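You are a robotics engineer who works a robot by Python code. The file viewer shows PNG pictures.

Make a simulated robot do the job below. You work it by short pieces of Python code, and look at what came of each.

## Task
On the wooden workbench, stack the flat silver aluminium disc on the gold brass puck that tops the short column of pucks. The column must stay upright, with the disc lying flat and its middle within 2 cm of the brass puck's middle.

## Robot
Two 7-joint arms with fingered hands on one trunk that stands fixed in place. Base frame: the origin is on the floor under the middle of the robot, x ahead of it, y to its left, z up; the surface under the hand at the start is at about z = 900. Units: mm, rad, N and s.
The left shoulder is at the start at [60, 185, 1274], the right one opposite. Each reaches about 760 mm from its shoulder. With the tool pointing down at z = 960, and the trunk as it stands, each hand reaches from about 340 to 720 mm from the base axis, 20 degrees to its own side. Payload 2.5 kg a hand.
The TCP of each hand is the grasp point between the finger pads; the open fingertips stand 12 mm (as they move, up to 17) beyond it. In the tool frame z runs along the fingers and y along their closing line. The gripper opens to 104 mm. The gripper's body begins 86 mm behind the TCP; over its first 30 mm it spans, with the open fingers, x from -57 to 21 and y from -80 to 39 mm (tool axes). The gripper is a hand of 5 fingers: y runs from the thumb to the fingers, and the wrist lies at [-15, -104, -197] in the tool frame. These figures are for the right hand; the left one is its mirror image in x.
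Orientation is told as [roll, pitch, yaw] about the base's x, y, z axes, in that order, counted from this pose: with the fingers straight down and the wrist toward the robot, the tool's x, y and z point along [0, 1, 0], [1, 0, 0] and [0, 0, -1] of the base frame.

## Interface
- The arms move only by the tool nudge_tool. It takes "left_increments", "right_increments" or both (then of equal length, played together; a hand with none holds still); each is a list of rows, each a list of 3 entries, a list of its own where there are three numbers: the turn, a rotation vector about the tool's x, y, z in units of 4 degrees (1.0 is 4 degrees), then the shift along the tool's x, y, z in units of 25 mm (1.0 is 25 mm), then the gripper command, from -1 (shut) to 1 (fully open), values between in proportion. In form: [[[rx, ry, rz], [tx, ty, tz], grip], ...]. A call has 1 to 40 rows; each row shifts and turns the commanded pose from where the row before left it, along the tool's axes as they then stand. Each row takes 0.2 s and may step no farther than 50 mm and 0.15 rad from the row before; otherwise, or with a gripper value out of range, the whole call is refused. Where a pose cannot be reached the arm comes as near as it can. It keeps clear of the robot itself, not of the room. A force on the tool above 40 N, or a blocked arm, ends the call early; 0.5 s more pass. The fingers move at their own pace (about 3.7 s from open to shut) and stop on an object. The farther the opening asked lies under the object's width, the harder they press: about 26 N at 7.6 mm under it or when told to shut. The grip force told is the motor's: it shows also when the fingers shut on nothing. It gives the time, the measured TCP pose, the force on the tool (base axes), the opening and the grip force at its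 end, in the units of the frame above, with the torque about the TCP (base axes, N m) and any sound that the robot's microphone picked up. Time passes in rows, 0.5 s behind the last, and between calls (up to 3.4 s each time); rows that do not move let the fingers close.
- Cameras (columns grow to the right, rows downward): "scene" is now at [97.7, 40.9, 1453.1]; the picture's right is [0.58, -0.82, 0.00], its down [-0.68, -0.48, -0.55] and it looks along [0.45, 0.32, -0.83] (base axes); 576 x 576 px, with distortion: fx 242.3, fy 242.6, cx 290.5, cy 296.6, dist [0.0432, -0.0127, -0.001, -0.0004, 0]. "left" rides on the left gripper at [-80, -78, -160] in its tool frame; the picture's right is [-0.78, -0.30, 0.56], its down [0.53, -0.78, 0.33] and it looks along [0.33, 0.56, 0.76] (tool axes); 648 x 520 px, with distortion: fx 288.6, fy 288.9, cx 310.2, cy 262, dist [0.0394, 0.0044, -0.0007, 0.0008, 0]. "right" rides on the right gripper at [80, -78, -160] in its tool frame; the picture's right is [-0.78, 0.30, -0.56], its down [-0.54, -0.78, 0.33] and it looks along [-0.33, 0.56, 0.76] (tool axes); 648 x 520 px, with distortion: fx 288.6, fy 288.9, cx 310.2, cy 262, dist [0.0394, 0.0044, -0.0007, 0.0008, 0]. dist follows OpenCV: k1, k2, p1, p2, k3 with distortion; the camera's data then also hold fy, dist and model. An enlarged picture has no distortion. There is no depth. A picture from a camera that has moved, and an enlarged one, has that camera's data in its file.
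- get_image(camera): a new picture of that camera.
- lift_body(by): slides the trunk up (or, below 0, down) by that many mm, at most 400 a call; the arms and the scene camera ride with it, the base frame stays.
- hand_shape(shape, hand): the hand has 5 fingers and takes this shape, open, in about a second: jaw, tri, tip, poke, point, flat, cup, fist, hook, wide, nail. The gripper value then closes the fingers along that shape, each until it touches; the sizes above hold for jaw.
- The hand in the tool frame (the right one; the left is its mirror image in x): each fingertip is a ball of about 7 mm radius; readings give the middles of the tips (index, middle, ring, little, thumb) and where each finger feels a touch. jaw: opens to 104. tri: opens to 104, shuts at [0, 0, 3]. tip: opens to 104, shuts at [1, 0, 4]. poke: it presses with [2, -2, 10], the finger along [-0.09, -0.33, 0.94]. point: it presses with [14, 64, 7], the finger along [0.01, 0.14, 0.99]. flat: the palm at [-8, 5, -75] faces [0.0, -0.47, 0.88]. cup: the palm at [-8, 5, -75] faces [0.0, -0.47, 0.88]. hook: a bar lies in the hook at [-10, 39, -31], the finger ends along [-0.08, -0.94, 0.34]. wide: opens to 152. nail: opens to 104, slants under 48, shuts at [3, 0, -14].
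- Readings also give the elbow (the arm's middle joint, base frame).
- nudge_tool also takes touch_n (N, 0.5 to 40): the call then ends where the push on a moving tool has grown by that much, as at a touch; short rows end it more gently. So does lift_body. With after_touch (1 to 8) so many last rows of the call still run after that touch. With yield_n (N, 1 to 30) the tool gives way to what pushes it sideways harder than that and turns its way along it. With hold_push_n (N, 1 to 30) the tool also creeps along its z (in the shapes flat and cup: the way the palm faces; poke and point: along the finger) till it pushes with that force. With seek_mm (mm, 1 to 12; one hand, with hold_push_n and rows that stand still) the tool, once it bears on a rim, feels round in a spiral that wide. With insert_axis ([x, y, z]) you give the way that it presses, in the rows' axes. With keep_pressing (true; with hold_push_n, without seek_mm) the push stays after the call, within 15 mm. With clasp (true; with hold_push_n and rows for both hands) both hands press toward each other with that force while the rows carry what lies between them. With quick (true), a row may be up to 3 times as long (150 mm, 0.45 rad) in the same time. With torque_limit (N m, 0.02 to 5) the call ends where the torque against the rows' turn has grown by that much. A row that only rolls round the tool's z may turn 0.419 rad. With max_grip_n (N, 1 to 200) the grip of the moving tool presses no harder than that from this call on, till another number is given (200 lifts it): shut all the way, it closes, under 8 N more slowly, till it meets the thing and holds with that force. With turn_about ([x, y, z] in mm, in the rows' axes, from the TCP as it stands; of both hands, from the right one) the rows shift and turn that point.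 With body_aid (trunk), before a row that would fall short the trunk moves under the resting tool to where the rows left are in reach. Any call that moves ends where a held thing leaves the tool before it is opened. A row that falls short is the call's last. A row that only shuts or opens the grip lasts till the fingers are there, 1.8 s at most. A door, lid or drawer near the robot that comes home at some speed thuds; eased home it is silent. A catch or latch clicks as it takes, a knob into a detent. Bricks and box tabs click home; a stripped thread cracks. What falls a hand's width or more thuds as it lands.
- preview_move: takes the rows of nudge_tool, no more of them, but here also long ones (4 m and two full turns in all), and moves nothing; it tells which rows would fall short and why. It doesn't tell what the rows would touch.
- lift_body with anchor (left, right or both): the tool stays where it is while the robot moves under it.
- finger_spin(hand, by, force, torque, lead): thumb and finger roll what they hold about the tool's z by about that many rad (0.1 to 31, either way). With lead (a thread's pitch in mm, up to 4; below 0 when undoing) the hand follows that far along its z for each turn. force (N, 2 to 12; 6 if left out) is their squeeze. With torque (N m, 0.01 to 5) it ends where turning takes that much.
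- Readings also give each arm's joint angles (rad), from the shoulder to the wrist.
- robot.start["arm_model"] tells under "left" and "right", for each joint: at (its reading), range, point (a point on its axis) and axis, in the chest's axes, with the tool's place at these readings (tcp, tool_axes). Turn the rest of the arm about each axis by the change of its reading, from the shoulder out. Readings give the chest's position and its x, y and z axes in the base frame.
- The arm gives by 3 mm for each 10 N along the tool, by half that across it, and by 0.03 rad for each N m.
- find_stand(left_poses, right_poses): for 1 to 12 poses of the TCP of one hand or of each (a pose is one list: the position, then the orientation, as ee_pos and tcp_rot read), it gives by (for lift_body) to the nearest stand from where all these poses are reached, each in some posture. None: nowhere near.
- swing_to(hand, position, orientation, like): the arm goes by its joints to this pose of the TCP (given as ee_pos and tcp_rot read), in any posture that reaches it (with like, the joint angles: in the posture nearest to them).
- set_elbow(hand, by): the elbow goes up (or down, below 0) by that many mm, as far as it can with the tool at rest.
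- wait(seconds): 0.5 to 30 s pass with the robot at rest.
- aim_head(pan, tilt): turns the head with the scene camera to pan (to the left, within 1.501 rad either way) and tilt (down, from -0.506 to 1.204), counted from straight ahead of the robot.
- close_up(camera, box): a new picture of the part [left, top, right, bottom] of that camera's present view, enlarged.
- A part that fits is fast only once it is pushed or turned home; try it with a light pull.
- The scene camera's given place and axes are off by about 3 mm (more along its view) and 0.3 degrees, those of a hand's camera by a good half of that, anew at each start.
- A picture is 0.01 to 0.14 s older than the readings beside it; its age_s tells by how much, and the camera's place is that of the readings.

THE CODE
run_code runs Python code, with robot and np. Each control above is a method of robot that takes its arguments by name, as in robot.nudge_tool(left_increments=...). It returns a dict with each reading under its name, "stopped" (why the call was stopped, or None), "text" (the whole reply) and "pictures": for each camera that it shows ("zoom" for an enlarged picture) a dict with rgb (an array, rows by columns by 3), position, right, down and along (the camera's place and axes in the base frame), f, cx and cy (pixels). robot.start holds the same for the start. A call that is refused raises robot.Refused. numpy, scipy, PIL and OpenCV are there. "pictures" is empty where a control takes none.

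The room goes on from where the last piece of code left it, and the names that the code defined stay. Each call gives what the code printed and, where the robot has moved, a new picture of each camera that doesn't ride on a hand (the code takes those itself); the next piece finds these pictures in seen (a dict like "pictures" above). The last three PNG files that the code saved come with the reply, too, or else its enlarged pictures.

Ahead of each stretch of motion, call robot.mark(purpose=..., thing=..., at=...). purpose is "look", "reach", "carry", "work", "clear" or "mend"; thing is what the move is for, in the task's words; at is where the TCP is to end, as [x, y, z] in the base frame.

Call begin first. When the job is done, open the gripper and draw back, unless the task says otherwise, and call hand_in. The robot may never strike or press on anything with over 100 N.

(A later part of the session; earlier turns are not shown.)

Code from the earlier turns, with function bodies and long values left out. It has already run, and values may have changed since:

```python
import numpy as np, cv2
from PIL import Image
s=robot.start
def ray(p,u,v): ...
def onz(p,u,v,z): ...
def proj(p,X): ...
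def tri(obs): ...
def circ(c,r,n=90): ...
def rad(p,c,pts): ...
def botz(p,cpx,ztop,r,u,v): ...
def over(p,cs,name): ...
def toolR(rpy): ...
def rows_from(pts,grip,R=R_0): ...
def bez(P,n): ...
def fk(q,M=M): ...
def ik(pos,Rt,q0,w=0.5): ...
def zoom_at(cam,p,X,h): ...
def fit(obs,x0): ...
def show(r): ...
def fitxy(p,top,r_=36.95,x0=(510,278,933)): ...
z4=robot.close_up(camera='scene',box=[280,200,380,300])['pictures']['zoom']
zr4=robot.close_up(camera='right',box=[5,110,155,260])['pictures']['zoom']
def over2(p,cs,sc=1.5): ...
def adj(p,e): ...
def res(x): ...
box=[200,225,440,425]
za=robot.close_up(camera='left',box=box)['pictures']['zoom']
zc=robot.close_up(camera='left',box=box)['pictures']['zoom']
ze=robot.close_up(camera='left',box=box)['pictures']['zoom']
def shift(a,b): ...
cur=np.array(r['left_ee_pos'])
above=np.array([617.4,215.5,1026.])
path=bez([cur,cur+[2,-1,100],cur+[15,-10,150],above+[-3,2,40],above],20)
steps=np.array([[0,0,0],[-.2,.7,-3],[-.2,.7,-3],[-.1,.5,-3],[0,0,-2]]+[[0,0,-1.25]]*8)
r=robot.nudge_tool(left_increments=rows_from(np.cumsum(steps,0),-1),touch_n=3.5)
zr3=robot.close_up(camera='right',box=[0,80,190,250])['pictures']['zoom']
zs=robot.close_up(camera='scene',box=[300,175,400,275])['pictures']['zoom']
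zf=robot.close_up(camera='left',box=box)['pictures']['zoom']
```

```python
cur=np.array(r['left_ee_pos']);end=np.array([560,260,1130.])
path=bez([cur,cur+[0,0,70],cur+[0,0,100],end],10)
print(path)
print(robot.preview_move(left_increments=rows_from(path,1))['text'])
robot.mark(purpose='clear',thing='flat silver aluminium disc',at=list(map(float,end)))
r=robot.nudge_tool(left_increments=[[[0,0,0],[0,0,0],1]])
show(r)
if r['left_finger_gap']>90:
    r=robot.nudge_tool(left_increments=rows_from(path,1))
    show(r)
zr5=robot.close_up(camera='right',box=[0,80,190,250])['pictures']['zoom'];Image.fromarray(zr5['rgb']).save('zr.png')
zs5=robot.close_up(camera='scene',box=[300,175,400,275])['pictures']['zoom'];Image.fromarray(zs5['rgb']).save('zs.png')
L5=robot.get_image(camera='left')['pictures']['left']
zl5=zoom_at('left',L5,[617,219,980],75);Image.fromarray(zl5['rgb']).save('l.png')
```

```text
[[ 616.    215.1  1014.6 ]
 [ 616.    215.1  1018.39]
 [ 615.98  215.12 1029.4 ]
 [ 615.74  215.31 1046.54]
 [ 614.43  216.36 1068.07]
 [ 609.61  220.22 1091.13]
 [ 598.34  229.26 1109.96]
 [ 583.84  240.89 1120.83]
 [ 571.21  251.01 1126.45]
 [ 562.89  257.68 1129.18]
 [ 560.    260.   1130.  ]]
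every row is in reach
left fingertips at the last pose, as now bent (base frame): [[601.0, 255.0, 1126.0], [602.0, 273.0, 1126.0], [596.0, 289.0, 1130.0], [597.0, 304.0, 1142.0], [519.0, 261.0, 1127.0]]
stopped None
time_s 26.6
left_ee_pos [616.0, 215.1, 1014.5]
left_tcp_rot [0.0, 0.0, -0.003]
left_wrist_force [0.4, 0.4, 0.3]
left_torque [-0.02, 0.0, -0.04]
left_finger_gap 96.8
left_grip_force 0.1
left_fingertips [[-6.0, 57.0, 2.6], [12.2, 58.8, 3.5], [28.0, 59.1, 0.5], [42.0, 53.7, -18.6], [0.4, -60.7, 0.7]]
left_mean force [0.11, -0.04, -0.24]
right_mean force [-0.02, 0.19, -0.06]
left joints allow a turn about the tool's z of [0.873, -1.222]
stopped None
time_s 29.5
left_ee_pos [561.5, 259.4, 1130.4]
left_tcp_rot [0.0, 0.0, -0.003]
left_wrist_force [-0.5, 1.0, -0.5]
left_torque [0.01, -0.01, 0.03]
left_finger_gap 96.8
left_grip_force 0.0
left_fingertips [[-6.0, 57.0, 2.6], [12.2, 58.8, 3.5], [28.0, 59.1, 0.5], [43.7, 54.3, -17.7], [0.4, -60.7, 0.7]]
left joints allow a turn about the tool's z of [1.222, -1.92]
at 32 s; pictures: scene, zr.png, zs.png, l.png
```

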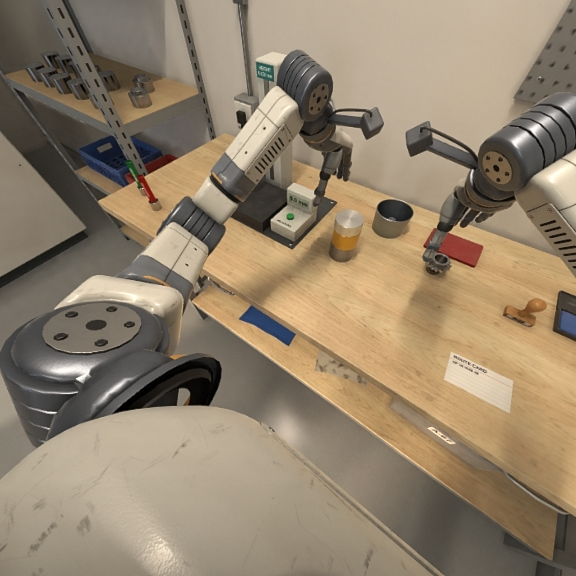

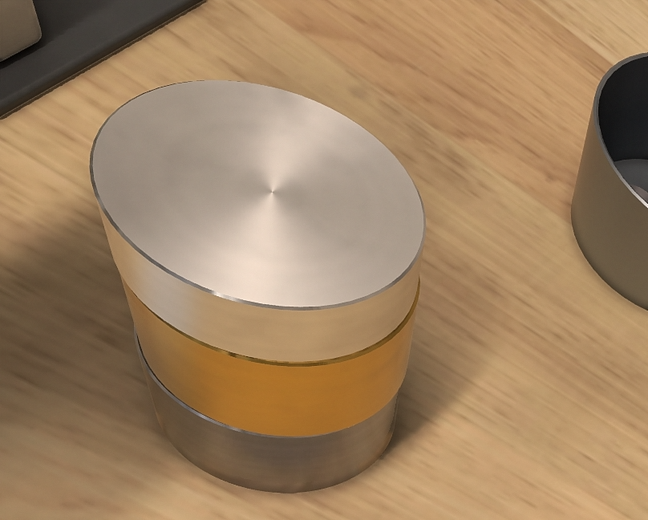

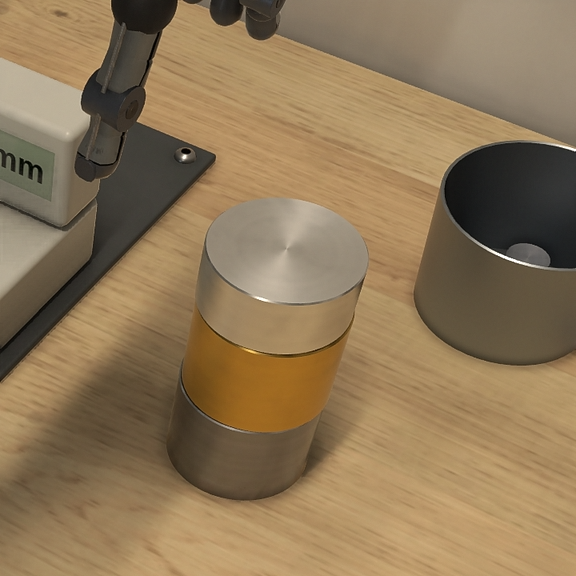

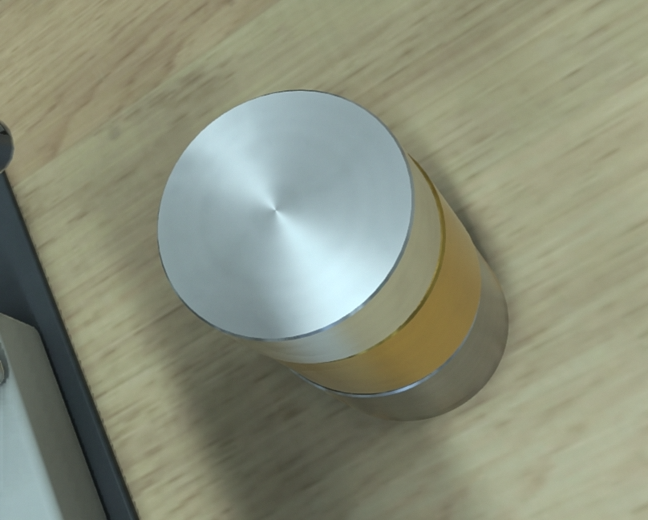

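```python
print('right cam',onz(zr5,273,191,1027.3)-onz(zr4,326,187,998.3))
print('scene cam',onz(zs5,288,248,1027.3)-onz(z4,390,160,998.3))
now=robot.get_image(camera='scene')['pictures']['scene']
Image.fromarray(np.hstack([s['pictures']['scene']['rgb'],now['rgb']])).save('cmp.png')
```

```text
right cam [ 1.03  1.52 29.  ]
scene cam [ 2.82  1.57 29.  ]
at 34 s; pictures: cmp.png
```

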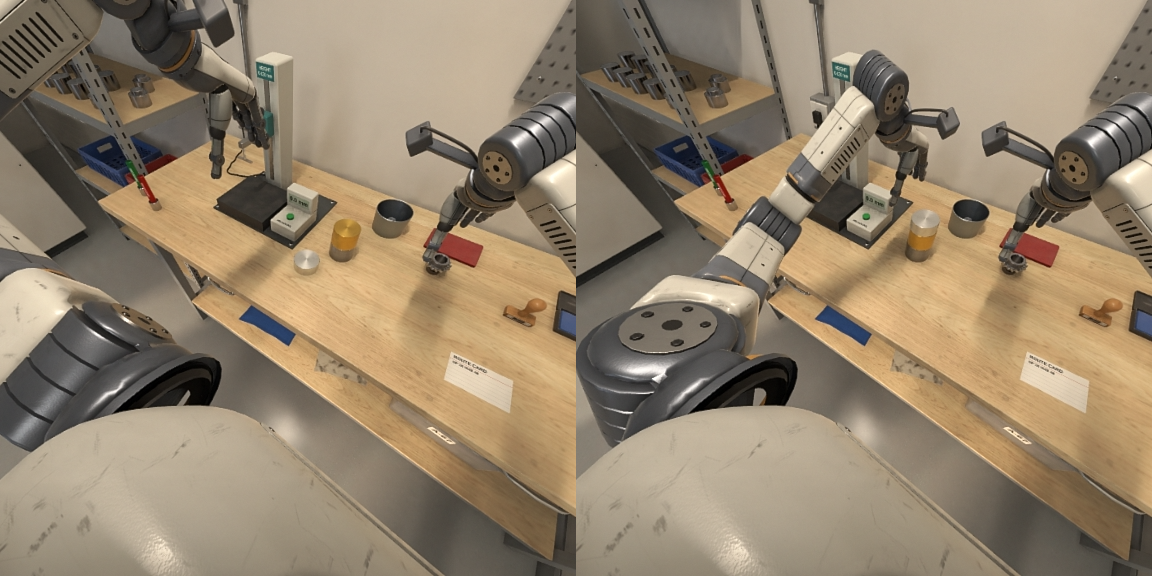

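Request:
hand_in()

```text
Handed in.
```

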